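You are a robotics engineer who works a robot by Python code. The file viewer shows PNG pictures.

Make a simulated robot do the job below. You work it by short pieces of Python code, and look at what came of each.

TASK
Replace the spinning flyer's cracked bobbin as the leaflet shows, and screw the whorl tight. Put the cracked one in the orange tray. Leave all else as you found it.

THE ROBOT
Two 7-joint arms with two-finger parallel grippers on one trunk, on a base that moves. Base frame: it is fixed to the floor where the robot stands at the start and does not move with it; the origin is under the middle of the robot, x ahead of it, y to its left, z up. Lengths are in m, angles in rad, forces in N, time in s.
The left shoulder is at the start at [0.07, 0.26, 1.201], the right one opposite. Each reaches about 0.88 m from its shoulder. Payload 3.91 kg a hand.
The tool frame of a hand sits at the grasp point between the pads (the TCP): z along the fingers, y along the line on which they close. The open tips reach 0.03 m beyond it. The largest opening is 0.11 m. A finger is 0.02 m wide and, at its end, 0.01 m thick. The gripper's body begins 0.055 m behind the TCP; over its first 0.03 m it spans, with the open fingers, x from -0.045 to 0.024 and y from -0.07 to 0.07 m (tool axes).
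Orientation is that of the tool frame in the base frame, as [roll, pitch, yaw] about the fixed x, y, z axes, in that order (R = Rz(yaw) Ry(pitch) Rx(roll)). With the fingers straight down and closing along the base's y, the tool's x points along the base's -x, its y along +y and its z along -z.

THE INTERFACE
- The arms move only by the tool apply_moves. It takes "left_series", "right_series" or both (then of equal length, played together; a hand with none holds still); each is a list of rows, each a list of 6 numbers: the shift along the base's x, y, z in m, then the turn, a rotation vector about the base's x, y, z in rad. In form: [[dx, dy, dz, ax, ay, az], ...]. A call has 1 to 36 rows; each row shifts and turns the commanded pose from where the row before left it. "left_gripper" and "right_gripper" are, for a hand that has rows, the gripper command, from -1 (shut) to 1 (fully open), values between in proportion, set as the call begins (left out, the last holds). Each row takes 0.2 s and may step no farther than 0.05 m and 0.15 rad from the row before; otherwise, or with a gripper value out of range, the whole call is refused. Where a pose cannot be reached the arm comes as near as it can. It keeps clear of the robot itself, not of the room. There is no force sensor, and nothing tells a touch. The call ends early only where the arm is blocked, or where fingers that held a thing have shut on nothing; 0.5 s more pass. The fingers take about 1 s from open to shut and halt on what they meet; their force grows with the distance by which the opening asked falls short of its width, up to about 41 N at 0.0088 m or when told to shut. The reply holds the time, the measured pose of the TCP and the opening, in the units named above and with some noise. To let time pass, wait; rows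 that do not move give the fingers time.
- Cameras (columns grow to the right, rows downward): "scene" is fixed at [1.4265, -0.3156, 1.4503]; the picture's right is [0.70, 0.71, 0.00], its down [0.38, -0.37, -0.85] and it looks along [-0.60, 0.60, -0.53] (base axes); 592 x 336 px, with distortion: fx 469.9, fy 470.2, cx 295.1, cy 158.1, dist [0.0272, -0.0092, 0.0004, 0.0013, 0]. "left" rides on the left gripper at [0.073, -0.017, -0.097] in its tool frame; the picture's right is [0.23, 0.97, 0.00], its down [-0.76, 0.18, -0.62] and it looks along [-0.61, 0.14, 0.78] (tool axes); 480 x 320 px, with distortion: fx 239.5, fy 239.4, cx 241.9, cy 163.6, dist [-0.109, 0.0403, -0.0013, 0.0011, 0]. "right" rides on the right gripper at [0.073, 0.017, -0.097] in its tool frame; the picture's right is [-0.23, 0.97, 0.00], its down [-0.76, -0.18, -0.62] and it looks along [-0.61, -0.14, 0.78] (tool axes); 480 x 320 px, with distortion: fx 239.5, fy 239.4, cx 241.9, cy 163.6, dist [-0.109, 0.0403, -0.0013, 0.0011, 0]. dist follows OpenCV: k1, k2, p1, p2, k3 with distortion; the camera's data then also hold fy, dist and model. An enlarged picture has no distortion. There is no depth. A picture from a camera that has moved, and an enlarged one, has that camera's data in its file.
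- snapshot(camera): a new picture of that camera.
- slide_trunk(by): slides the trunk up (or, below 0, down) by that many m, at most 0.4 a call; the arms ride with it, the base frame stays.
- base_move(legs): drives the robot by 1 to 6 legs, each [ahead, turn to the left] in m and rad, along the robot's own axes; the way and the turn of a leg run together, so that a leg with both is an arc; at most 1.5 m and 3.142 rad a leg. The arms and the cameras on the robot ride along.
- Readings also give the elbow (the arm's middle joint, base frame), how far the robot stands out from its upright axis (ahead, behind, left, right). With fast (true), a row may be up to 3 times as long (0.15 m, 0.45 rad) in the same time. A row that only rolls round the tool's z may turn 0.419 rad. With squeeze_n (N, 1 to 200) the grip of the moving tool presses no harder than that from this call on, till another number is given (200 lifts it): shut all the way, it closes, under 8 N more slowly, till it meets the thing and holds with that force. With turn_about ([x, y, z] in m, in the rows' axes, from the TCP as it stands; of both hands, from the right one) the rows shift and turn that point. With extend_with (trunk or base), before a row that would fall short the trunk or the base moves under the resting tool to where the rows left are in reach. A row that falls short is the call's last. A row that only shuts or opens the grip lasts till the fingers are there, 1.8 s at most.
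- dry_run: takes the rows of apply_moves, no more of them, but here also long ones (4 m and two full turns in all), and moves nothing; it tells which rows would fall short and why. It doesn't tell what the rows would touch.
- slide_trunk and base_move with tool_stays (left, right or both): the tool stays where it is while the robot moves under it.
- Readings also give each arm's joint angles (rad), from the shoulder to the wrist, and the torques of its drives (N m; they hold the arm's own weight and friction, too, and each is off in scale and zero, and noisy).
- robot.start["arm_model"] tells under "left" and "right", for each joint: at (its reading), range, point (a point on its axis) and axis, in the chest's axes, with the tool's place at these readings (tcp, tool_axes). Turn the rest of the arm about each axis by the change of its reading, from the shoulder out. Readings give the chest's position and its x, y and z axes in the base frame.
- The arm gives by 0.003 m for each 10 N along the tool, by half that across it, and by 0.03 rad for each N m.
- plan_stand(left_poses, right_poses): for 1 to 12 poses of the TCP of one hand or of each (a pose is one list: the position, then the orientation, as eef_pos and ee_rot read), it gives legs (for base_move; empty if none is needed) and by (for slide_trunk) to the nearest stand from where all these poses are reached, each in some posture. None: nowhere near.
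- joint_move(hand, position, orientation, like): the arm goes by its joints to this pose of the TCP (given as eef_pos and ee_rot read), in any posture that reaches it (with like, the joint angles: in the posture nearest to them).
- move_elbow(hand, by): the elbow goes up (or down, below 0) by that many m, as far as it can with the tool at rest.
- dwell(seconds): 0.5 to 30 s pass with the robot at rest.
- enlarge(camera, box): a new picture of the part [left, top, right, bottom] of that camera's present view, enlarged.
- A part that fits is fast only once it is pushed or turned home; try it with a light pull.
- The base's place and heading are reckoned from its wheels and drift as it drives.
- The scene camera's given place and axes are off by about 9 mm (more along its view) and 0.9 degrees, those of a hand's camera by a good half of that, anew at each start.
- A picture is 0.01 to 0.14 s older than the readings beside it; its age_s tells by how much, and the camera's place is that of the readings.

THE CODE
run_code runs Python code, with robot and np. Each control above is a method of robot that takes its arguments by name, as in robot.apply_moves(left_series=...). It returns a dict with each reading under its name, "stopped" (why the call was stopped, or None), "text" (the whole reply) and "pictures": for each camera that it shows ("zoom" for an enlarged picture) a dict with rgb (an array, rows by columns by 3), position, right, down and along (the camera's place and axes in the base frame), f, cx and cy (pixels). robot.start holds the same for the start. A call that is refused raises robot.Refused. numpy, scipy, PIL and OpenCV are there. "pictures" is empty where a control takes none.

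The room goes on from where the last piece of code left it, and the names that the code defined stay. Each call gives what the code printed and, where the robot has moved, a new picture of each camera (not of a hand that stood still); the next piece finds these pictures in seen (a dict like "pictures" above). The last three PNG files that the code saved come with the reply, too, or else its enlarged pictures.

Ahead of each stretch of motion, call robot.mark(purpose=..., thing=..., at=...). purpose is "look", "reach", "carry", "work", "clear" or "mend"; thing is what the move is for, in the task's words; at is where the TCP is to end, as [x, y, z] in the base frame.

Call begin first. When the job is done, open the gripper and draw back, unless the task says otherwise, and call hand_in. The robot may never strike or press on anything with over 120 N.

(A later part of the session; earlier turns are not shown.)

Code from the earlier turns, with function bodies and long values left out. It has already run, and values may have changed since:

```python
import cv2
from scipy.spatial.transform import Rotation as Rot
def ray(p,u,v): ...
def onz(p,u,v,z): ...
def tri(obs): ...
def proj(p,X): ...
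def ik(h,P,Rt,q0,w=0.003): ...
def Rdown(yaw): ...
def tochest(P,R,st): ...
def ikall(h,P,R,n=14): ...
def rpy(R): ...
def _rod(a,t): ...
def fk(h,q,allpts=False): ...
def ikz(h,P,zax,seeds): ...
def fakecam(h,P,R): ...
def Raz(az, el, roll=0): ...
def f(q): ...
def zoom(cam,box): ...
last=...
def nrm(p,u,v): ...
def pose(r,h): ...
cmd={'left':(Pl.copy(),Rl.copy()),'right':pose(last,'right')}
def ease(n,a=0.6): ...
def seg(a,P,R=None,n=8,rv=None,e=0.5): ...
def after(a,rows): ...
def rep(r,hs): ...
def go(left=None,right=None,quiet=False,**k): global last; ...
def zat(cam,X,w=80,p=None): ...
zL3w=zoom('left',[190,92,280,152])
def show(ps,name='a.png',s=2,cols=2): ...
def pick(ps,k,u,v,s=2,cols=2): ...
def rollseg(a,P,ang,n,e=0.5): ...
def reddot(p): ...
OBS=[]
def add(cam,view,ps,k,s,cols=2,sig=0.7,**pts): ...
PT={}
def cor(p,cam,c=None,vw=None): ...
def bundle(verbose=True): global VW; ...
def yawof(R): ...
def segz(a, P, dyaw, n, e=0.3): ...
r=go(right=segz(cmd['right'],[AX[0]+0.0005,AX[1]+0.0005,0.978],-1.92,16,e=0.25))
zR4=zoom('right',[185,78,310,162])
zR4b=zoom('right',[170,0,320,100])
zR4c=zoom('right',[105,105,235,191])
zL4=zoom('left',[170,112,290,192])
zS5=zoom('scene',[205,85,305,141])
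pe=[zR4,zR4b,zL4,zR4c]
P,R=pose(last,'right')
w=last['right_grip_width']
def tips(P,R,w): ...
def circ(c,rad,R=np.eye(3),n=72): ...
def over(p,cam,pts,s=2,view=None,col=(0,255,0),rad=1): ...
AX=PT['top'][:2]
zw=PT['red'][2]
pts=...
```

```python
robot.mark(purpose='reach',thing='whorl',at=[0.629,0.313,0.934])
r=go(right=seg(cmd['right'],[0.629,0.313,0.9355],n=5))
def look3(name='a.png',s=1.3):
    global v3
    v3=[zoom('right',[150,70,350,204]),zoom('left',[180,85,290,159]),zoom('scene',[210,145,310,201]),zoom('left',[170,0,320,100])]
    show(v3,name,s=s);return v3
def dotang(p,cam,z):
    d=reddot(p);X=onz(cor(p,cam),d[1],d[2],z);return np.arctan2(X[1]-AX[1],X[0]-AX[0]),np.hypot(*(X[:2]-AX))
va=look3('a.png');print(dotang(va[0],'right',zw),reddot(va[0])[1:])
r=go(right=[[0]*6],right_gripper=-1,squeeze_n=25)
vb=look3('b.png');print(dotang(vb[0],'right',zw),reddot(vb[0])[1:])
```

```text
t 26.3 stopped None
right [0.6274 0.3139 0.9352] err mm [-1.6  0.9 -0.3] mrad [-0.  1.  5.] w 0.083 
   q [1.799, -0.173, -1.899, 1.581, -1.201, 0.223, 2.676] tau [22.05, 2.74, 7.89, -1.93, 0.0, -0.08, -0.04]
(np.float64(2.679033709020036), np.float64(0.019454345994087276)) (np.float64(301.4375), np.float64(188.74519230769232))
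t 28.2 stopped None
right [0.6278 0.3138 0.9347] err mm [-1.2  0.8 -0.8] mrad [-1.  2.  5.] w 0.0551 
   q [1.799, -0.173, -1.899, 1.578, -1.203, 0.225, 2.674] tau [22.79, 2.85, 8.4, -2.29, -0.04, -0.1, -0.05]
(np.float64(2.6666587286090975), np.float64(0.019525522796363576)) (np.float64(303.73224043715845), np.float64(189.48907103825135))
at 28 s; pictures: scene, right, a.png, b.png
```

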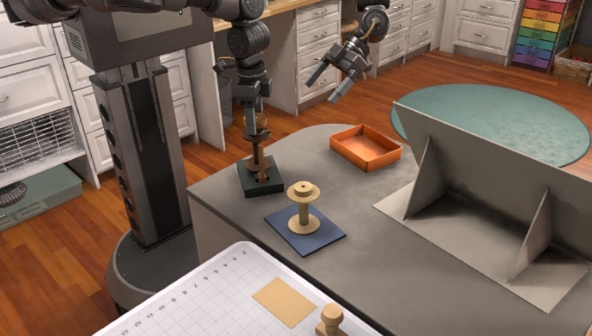

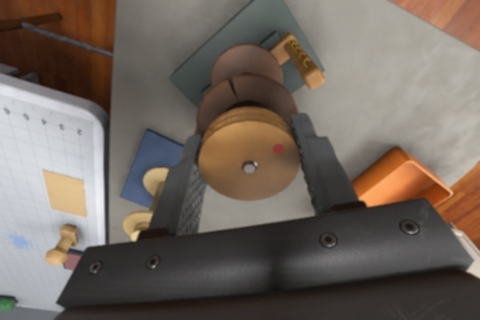

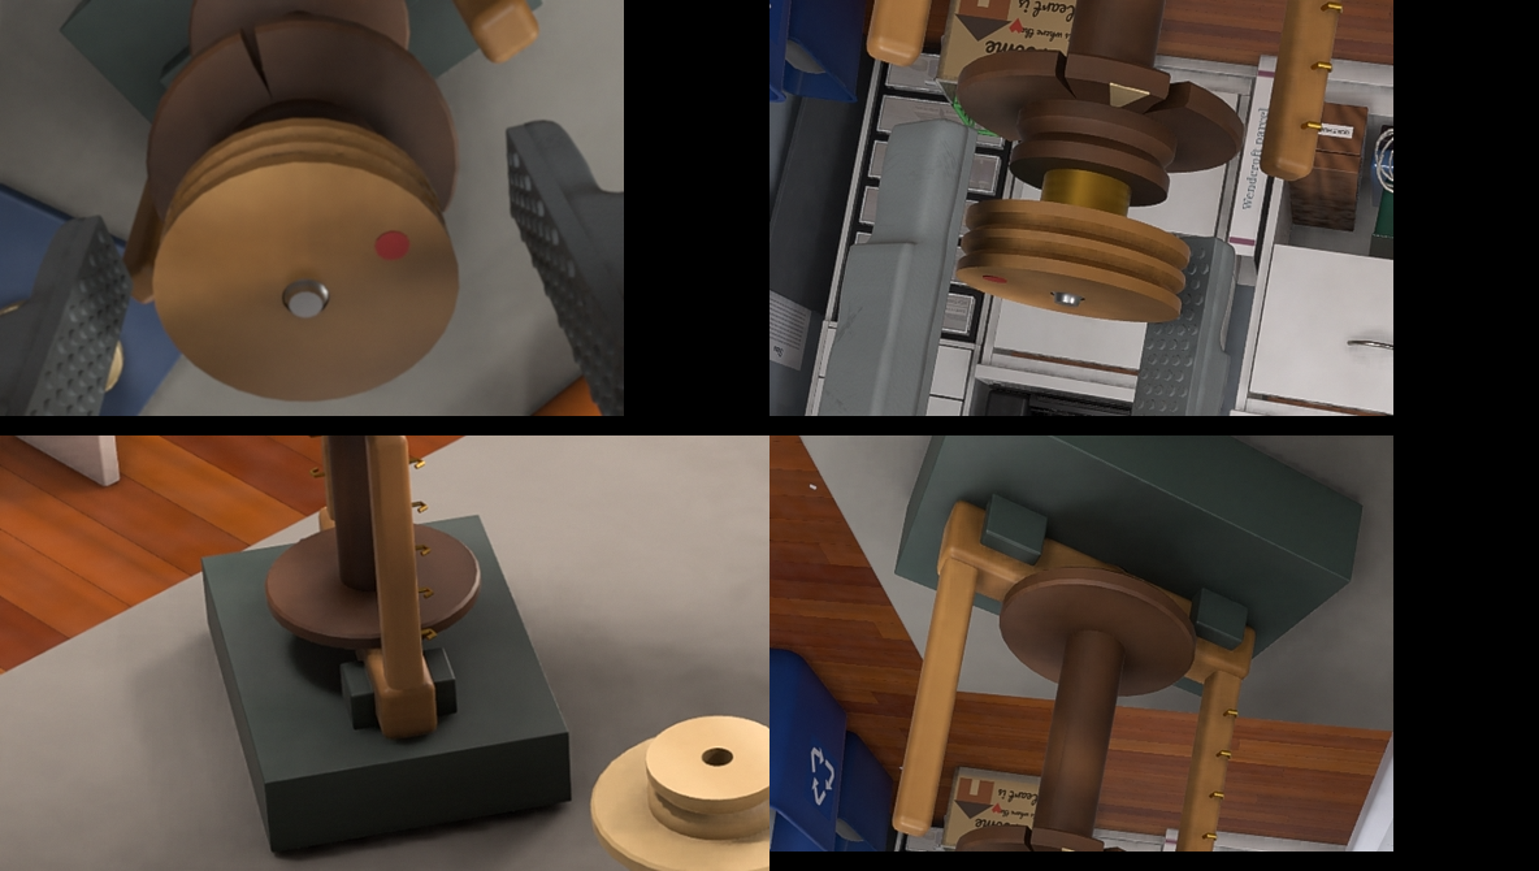

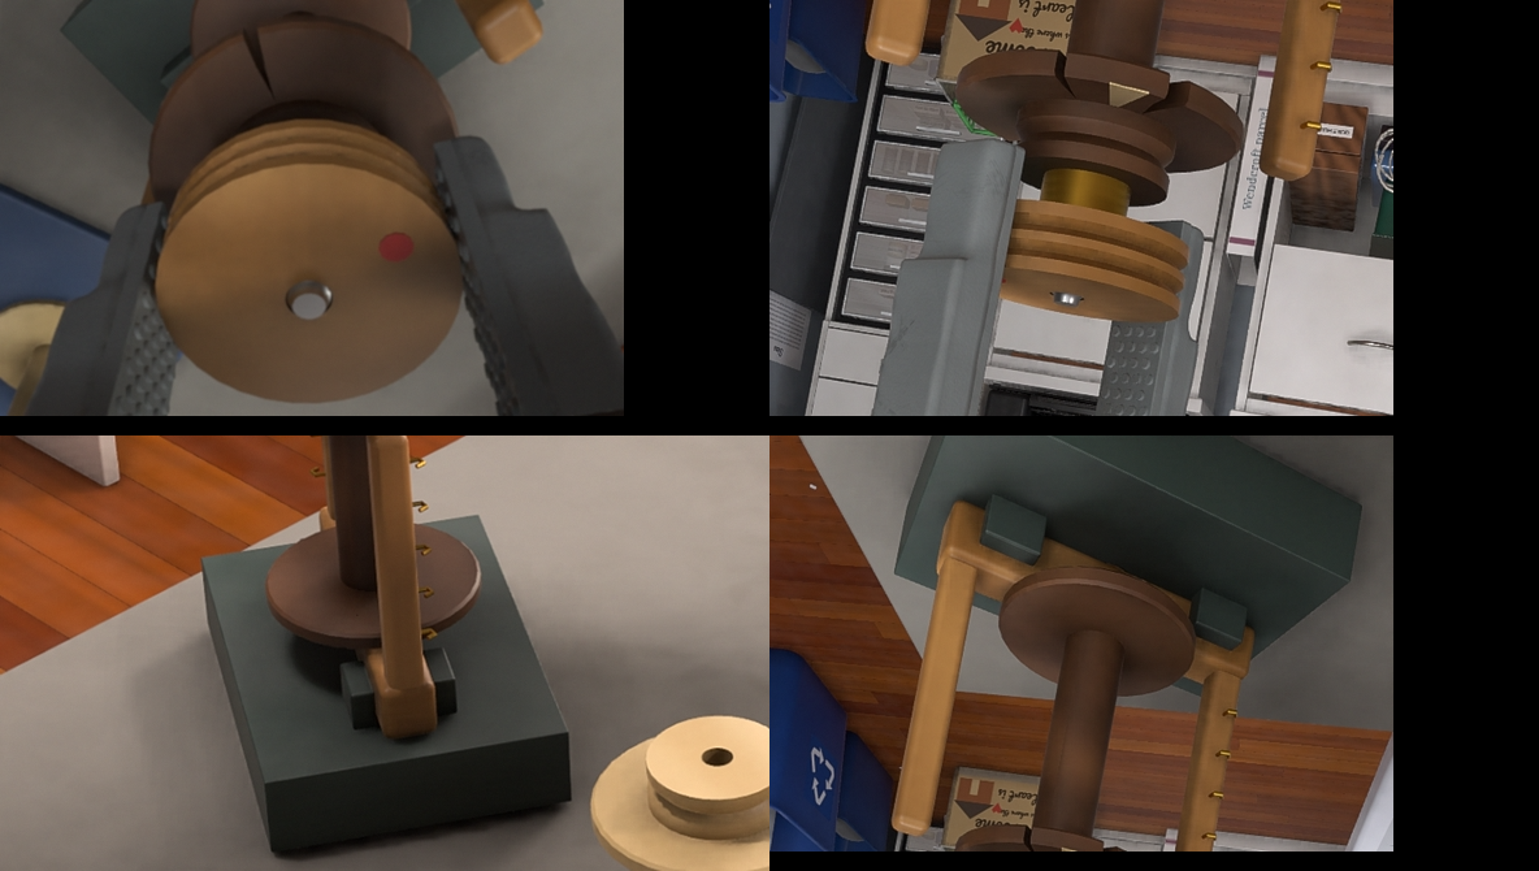

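```python
def intool(p,cam,u,v,zt):
    # point of a hand picture in the tool frame, on the plane tool-z = zt (independent of pose noise)
    q=dict(p);c=fakecam(cam,np.zeros(3),np.eye(3))
    for k in ('position','right','down','along'): q[k]=c[k]
    q['position']=q['position']+[0,0,-0.0005]
    return onz(cor(q,cam),u,v,zt)
_,u,v=pick(vb,0,309,305,1.3);print(intool(vb[0],'right',u,v,0.9347-0.9311))
robot.mark(purpose='work',thing='whorl',at=[0.629,0.313,0.936])
r=go(right=seg(cmd['right'],cmd['right'][0]+[0.0008,-0.0006,0],rv=[0,0,0.15],n=3,e=0.2))
vc=look3('a.png');print(dotang(vc[0],'right',zw),reddot(vc[0])[1:])
```

```text
[-0.0017  0.      0.0036]
t 29.3 stopped None
right [0.628  0.3126 0.9363] err mm [-1.8  0.2  0.8] mrad [ 4.  1. -9.] w 0.0551 
   q [1.808, -0.169, -1.911, 1.587, -1.182, 0.229, 2.543] tau [23.72, 2.07, 7.88, -2.3, -0.29, -0.25, -0.28]
(np.float64(2.710051708089057), np.float64(0.01802608795342656)) (np.float64(304.84223300970876), np.float64(190.2378640776699))
at 29 s; pictures: scene, right, a.png
```

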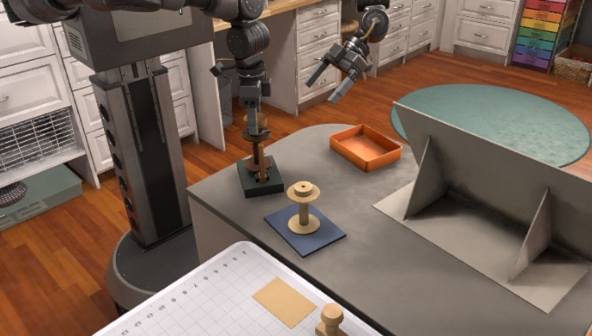

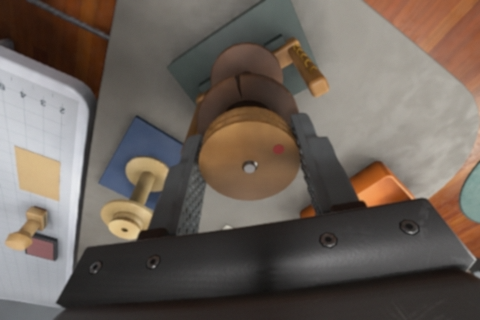

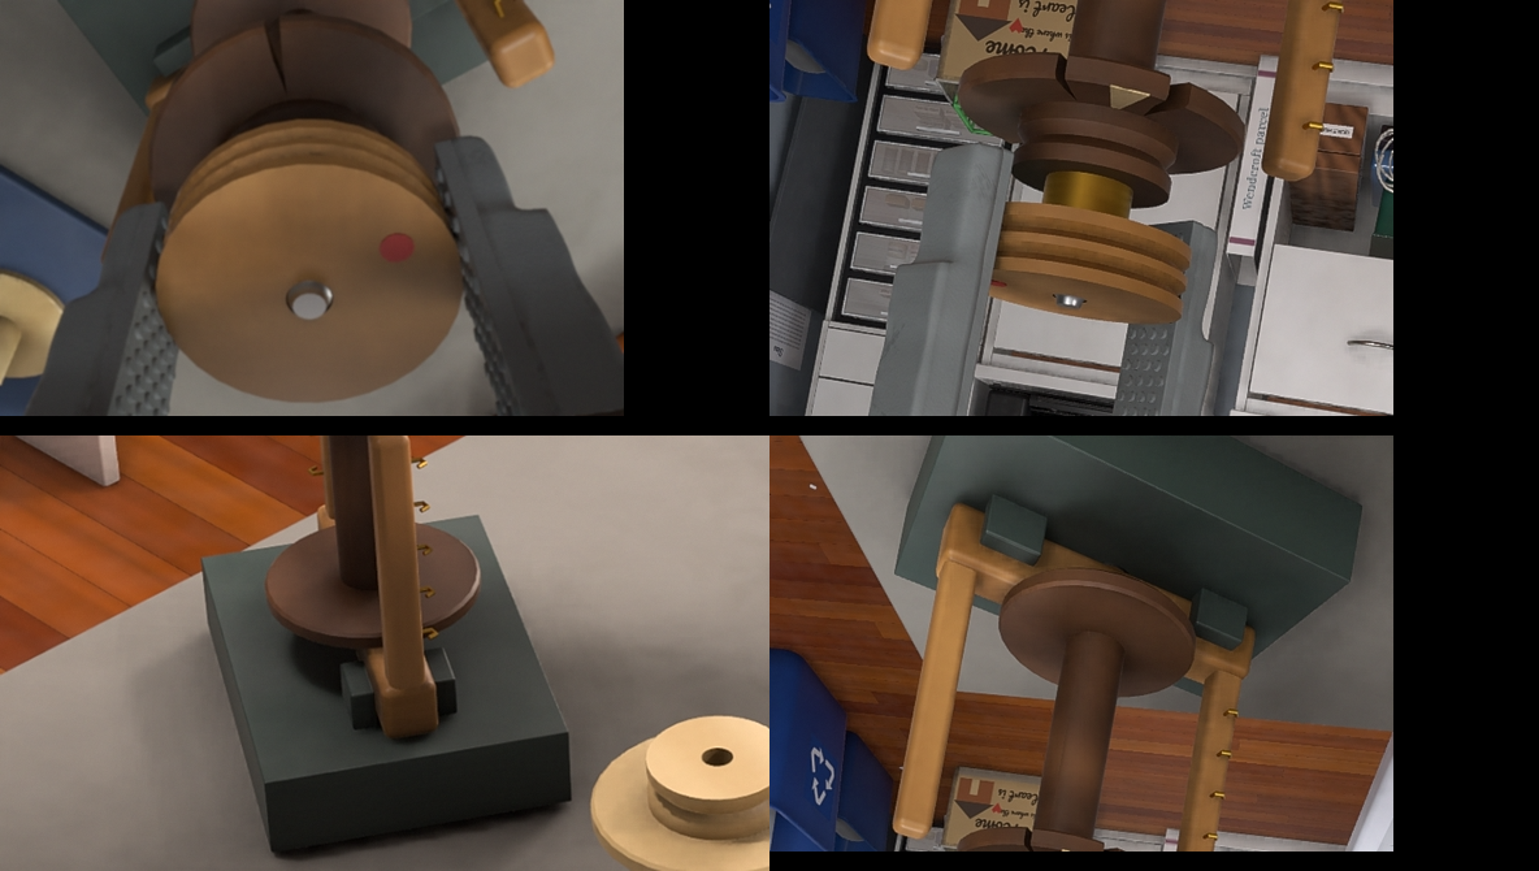

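```python
def screw(h,ang,dz,off=(0,0),n=None,e=0.15,dxy=(0,0)):
    # turn about the vertical through the tool point off (tool x,y)
    n=n or int(np.ceil(abs(ang)*(1+0.75*e)/0.149));ts=ease(n,e);P0,R0_=cmd[h];o=R0_@[off[0],off[1],0];rows=[];Pp=P0
    for i in range(1,n+1):
        Pn=P0+o-Rot.from_euler('z',ang*ts[i]).apply(o)+np.array([*dxy,dz])*ts[i]
        rows.append(np.r_[Pn-Pp,0,0,ang*(ts[i]-ts[i-1])].tolist());Pp=Pn
    return rows
def shift(a,b,box,m=25):
    x0,y0,x1,y1=box;A=cv2.cvtColor(a['rgb'],cv2.COLOR_RGB2GRAY).astype(np.float32);Bm=cv2.cvtColor(b['rgb'],cv2.COLOR_RGB2GRAY).astype(np.float32)
    X0=max(0,x0-m);Y0=max(0,y0-m)
    res=cv2.matchTemplate(Bm[Y0:y1+m,X0:x1+m],A[y0:y1,x0:x1],cv2.TM_CCOEFF_NORMED);j,i=np.unravel_index(res.argmax(),res.shape)
    def sub(a,b,c): return 0.5*(a-c)/(a-2*b+c)
    di=sub(*res[j,i-1:i+2]) if 0<i<res.shape[1]-1 else 0;dj=sub(*res[j-1:j+2,i]) if 0<j<res.shape[0]-1 else 0
    return np.array([X0+i+di-x0,Y0+j+dj-y0,res.max()]).round(2)
def status(v):
    print('left px: background',shift(va[1],v[1],(400,170,470,260)),'arm tip',shift(va[1],v[1],(380,85,425,138)),'flange',shift(va[1],v[1],(215,40,325,95)),'| scene holder',shift(va[2],v[2],(185,245,240,325)),shift(va[2],v[2],(410,210,450,290)))
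status(vc)
TURN=0.15
r=go(right=screw('right',0.55,0.0,off=(-0.0012,0)));TURN+=0.55
vd=look3('a.png');print(reddot(vd[0])[1:]);status(vd)
```

```text
left px: background [ 0.1  -0.03  1.  ] arm tip [1.25 0.11 0.92] flange [0.06 1.17 0.96] | scene holder [-0.02  0.    1.  ] [0.02 0.01 1.  ]
t 30.7 stopped None
right [0.6302 0.3111 0.9338] err mm [-0.2 -1.  -1.7] mrad [5. 1. 1.] w 0.0551 
   q [1.866, -0.185, -1.991, 1.604, -1.08, 0.274, 2.018] tau [22.61, 3.37, 8.04, -3.08, 0.03, -0.1, -0.11]
(np.float64(304.985257985258), np.float64(190.52579852579854))
left px: background [ 0.46 -0.17  1.  ] arm tip [2.22 1.11 0.85] flange [1.4  2.18 0.94] | scene holder [ 0.04 -0.03  1.  ] [0.01 0.   1.  ]
at 31 s; pictures: scene, right, a.png
```

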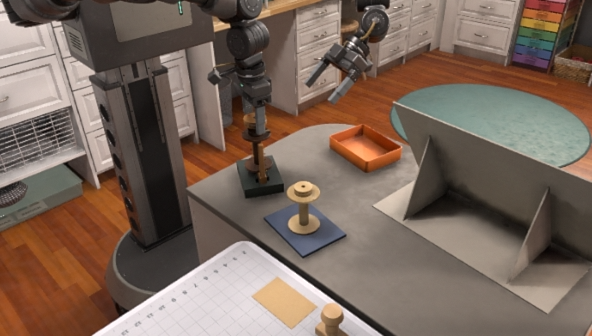

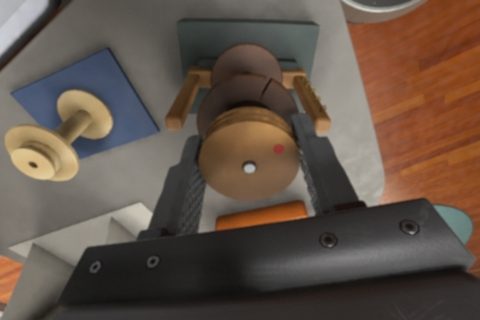

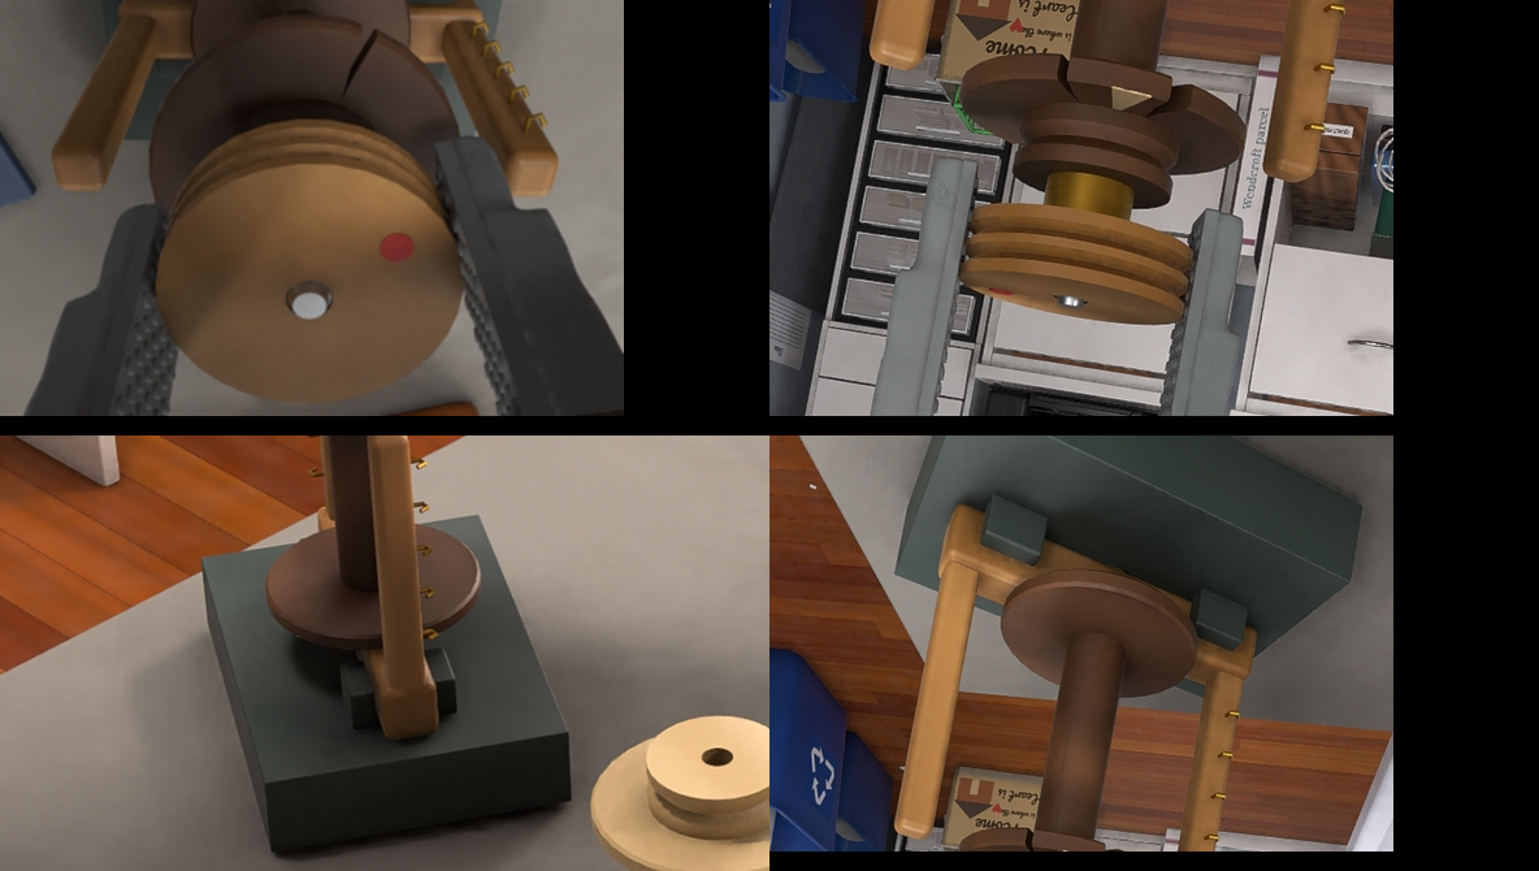

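```python
r=go(right=screw('right',2.45,0.0002,off=(-0.0012,0),dxy=(-0.0004,0.0003)));TURN+=2.45
ve=look3('a.png',s=1.6);print(reddot(ve[0])[1:]);status(ve)
```

```text
t 35.0 stopped None
right [0.6301 0.3132 0.9352] err mm [-1.1 -1.  -0.5] mrad [ 6. -3.  1.] w 0.0551 
   q [1.955, -0.23, -2.121, 1.628, -0.908, 0.337, -0.361] tau [22.97, 3.81, 6.49, -3.4, -0.16, 0.07, -0.1]
Traceback (most recent call last):
  File "code30", line 3, in <module>
    ve=look3('a.png',s=1.6);print(reddot(ve[0])[1:]);status(ve)
                                  ~~~~~~~~~~~~~^^^^
TypeError: 'NoneType' object is not subscriptable
at 35 s; pictures: scene, right, a.png
```

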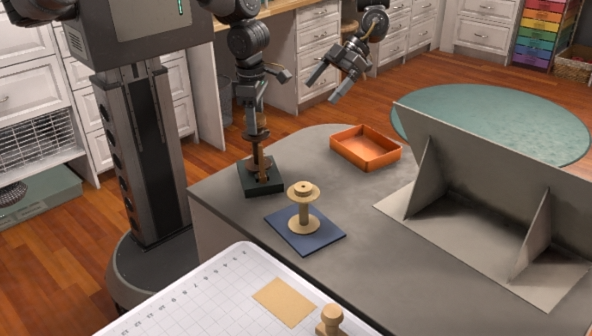

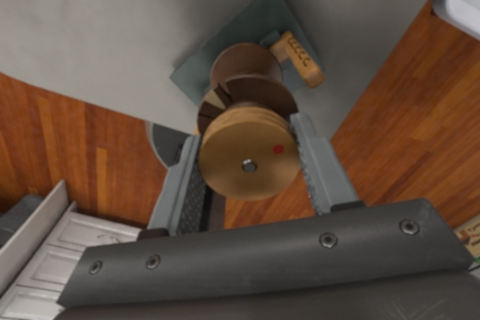

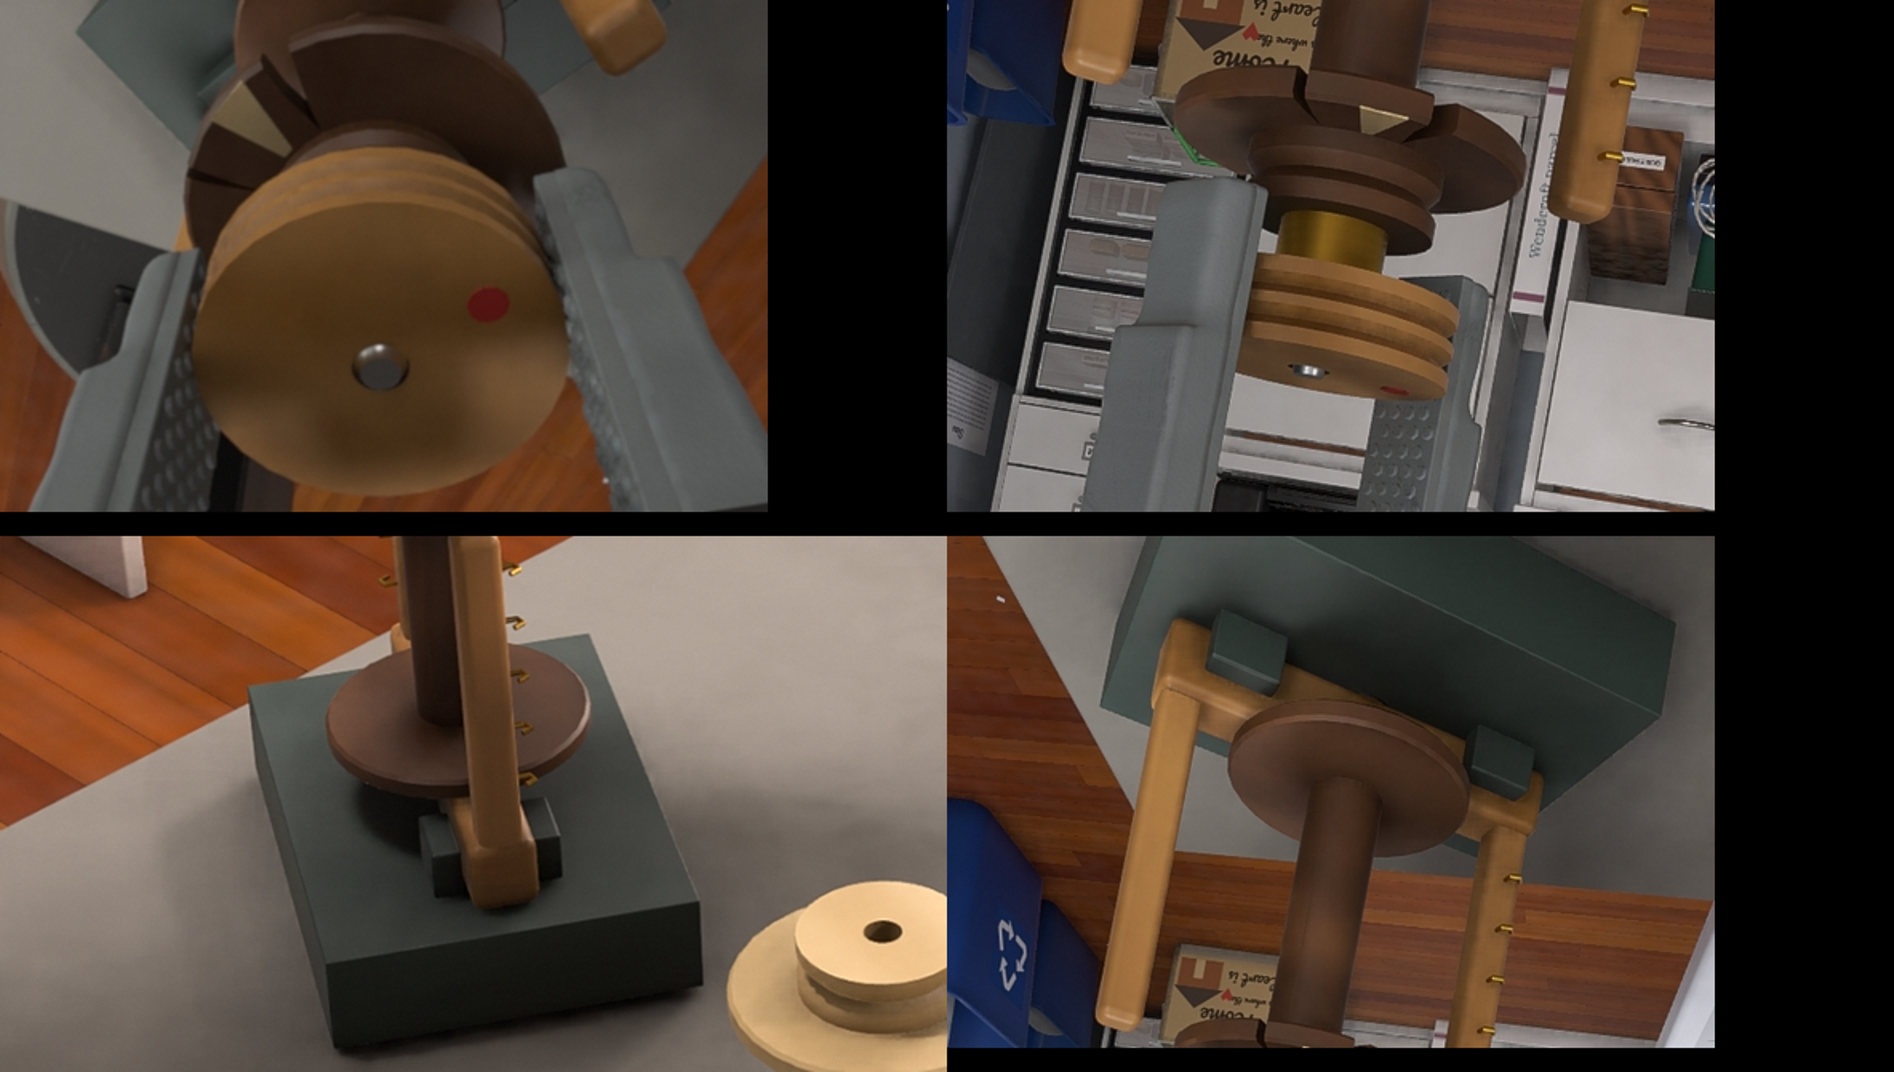

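```python
def reddot(p):
    im=p['rgb'].astype(float);m=((im[...,0]>2.2*im[...,1])&(im[...,2]>0.6*im[...,1])&(im[...,0]>70)).astype(np.uint8)
    n,lab,stt,cen=cv2.connectedComponentsWithStats(cv2.morphologyEx(m,cv2.MORPH_OPEN,np.ones((3,3))))
    ks=[k for k in range(1,n) if stt[k,4]<1500]
    if not ks: return (p,np.nan,np.nan)
    k=max(ks,key=lambda k:stt[k,4]*np.median(im[lab==k][:,0]/(im[lab==k][:,1]+1)));return (p,*cen[k].round(1))
print(reddot(ve[0])[1:]);status(ve)
show([v[0]['rgb'][195:265,190:330] for v in (vb,vd,ve)]+[v[1]['rgb'][185:255,190:330] for v in (vb,vd,ve)],s=4.5,cols=3)
```

```text
(np.float64(304.7), np.float64(189.9))
left px: background [-0.16  0.08  1.  ] arm tip [-1.84  0.84  0.88] flange [-3.72  2.07  0.95] | scene holder [0.02 0.01 1.  ] [ 0.02 -0.01  1.  ]
at 35 s; pictures: a.png
```

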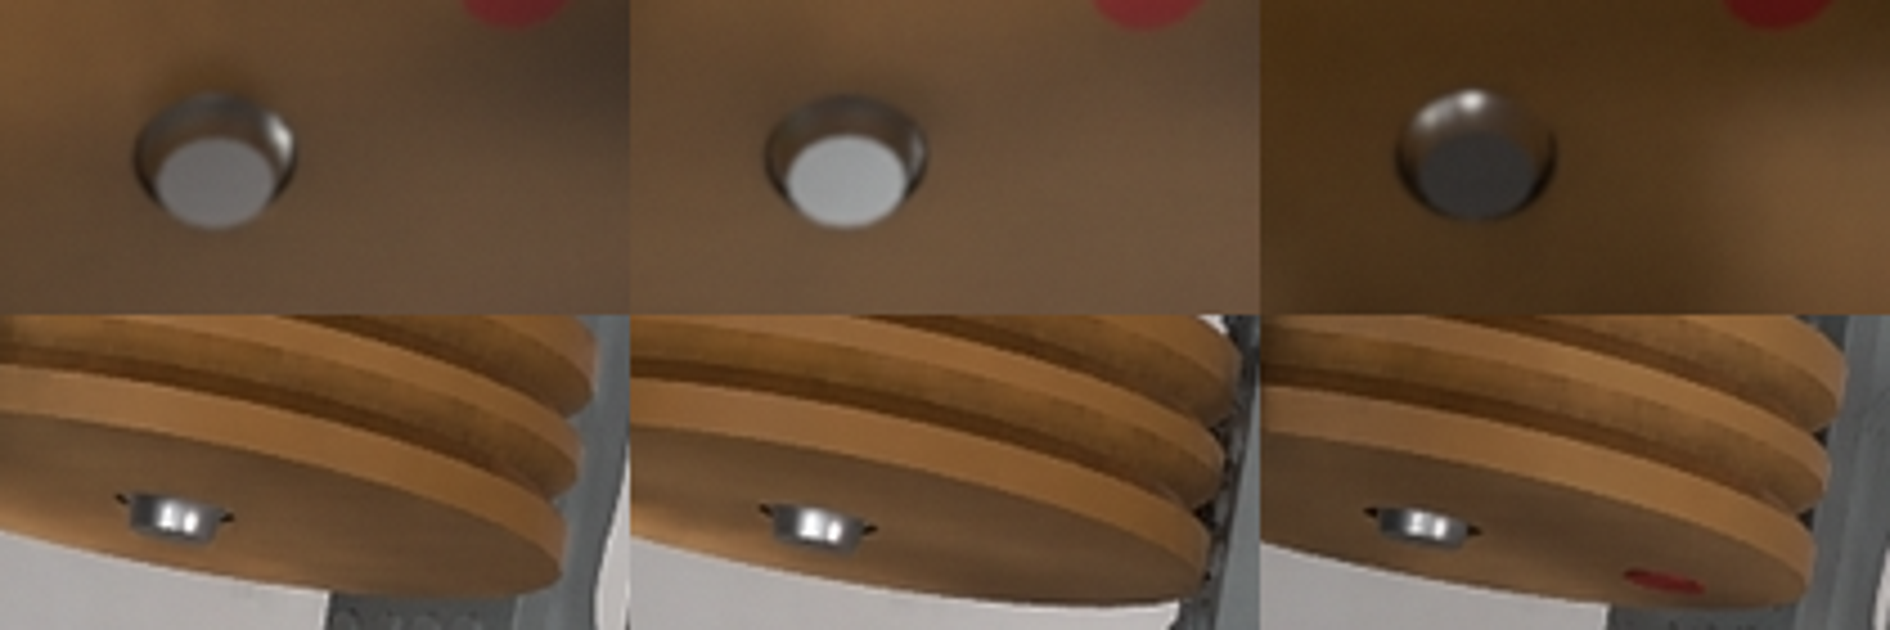

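```python
CR=np.array([0.6308,0.3135]);off=(-0.0017,0);PITCH=0.00125/(2*np.pi)
d=CR-(cmd['right'][0]+cmd['right'][1]@[*off,0])[:2]
r=go(right=screw('right',2.5,2.5*PITCH+0.0003,off=off,dxy=d));TURN+=2.5
vf=look3('a.png',s=1.6);print(reddot(vf[0])[1:]);status(vf)
def cmp(vs,name='b.png'): show([v[0]['rgb'][195:265,190:330] for v in vs]+[v[1]['rgb'][185:255,190:330] for v in vs],name,s=4.5,cols=len(vs))
cmp([vb,ve,vf])
```

```text
t 39.6 stopped None
right [0.6275 0.313  0.9352] err mm [-1.6 -0.5 -1.3] mrad [ 2. -3.  1.] w 0.0551 
   q [1.99, -0.25, -2.168, 1.644, -0.841, 0.353, -2.826] tau [20.9, 4.48, 5.91, -2.84, -0.28, 0.1, -0.05]
(np.float64(304.5), np.float64(189.9))
left px: background [ 0.11 -0.03  1.  ] arm tip [0.93 0.5  0.9 ] flange [-0.14  1.11  0.97] | scene holder [0.05 0.01 0.99] [0.02 0.02 1.  ]
at 40 s; pictures: scene, right, a.png, b.png
```

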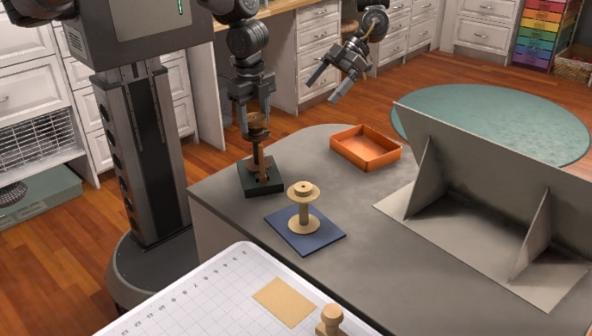

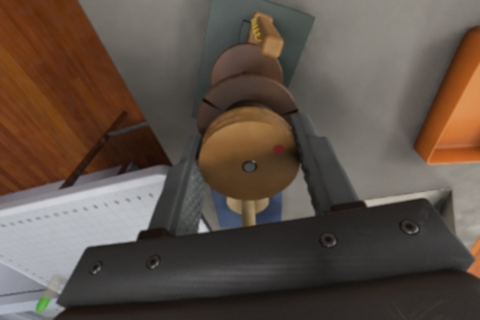

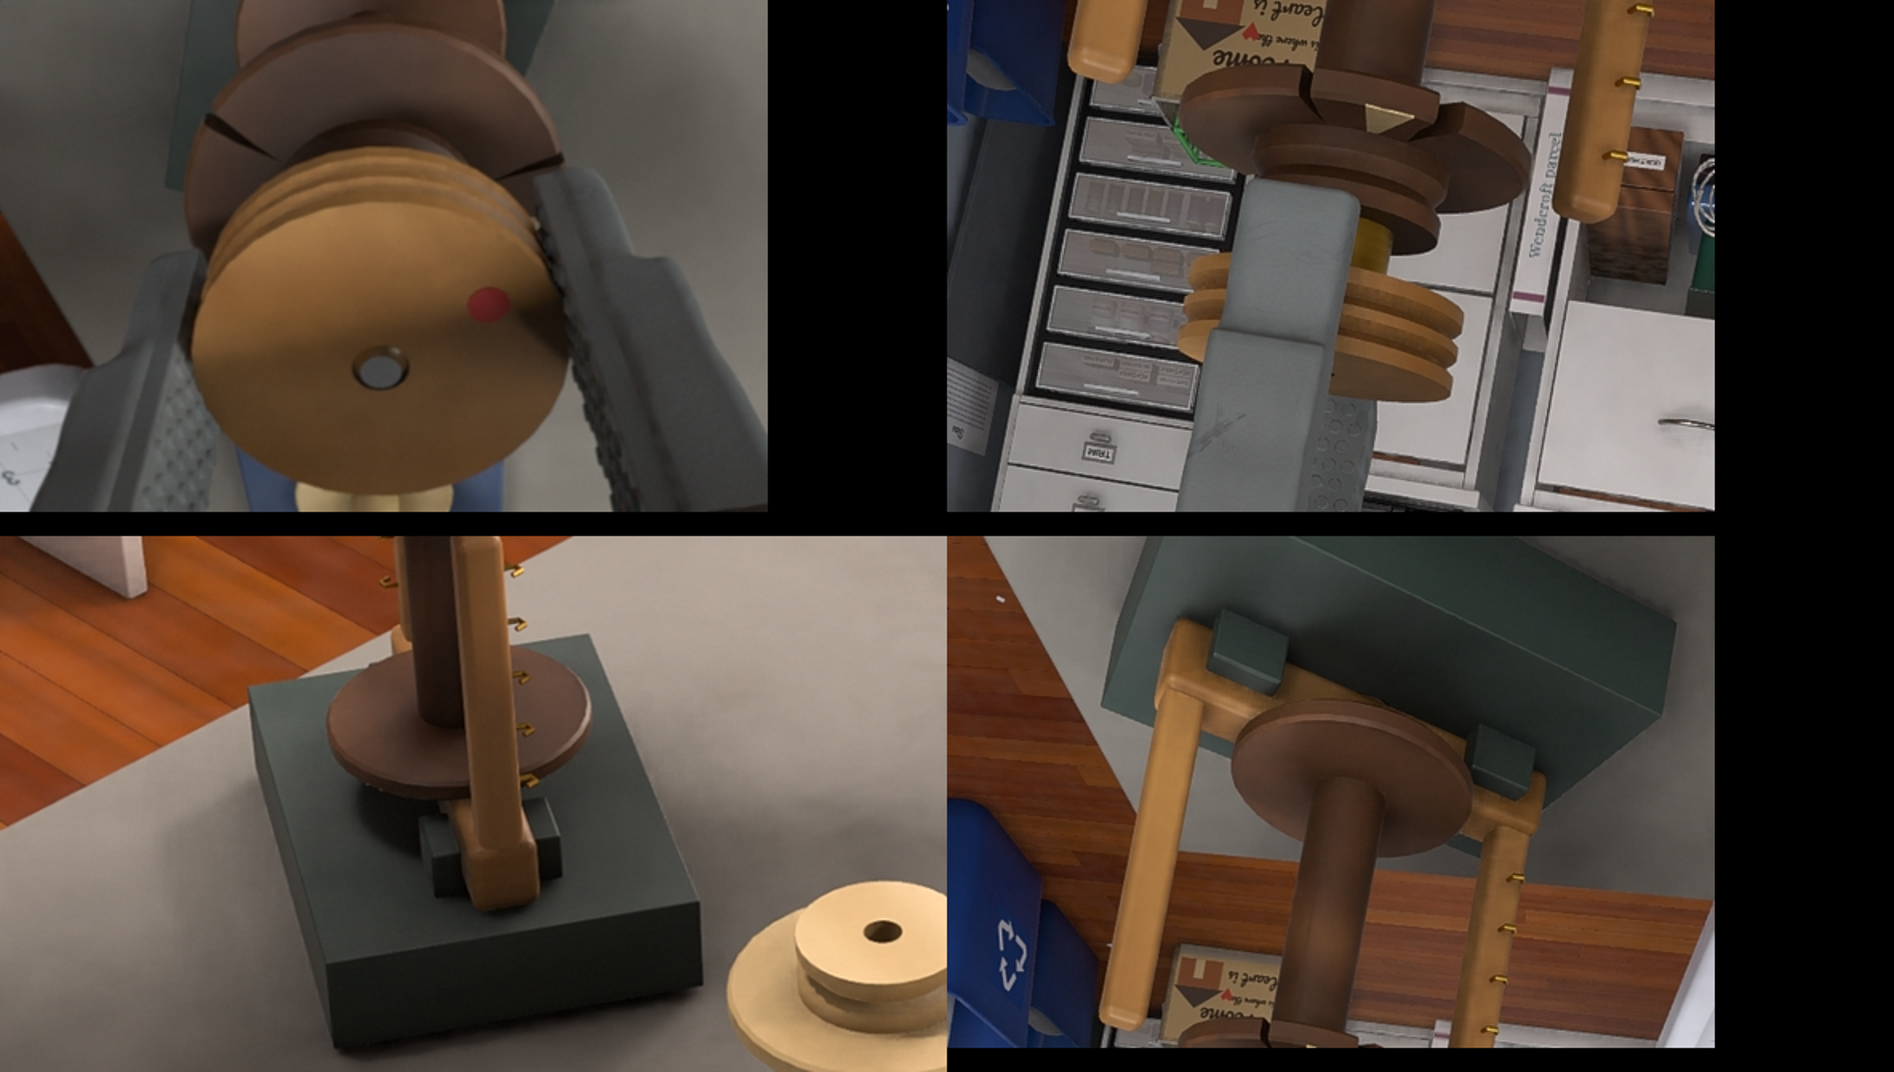

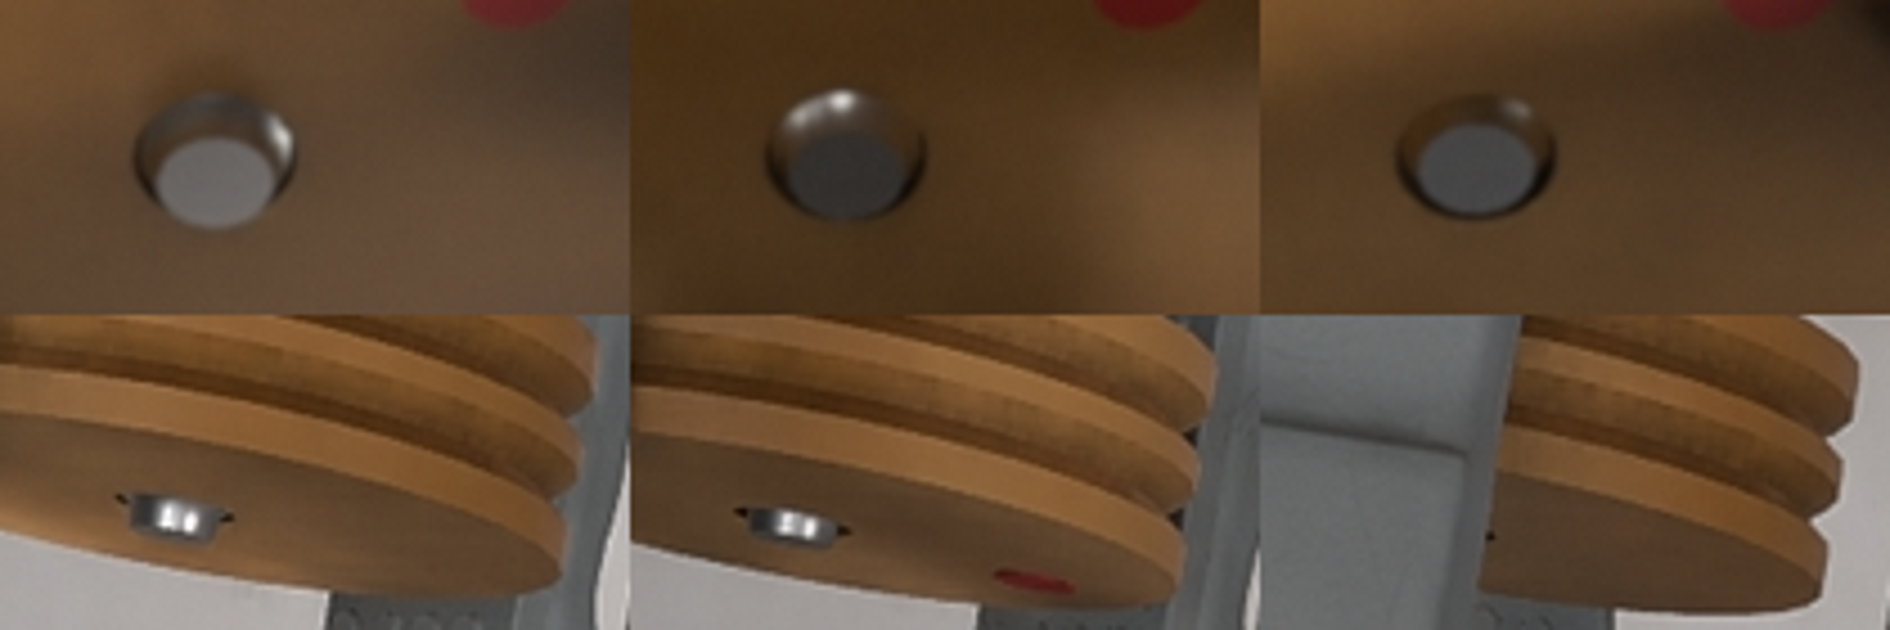

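```python
def roll(ang,n=None,d=(0,0,0)):
    # trapezoid roll rows about the vertical
    n=n or int(np.ceil(abs(ang)/0.41))+2
    w=np.ones(n);w[0]=w[-1]=0.35
    if n>4: w[1]=w[-2]=0.7
    w/=w.sum();return [np.r_[np.array(d)*k,0,0,ang*k].tolist() for k in w]
Z6=[[0.0]*6]
d=np.r_[CR-cmd['right'][0][:2],0]
try:
    r=go(right=Z6+roll(-5.68,d=d),right_gripper=0.25);SH=True
except robot.Refused as e:
    print(e);SH=False
    r=go(right=Z6+[np.r_[d,0,0,-0.13].tolist()]+roll(-5.68)[1:],right_gripper=0.25)
vg=look3('a.png',s=1.6);status(vg);print(reddot(vg[0])[1:],dotang(vg[0],'right',zw+0.0012))
cmp([vb,vf,vg])
```

```text
t 43.8 stopped None
right [0.6277 0.3142 0.9337] err mm [-3.1  0.7 -2.8] mrad [-1. -2. -4.] w 0.069 
   q [1.775, -0.164, -1.859, 1.573, -1.25, 0.199, 2.695] tau [21.68, 2.56, 7.93, -1.77, -0.12, -0.14, -0.04]
left px: background [-0.41  0.17  1.  ] arm tip [ 0.71 -0.11  0.95] flange [-0.2  -0.04  0.99] | scene holder [ 0.01 -0.02  1.  ] [ 0.01 -0.01  1.  ]
(np.float64(317.7), np.float64(227.3)) (np.float64(1.945806141993236), np.float64(0.01852061862447857))
at 44 s; pictures: scene, right, a.png, b.png
```

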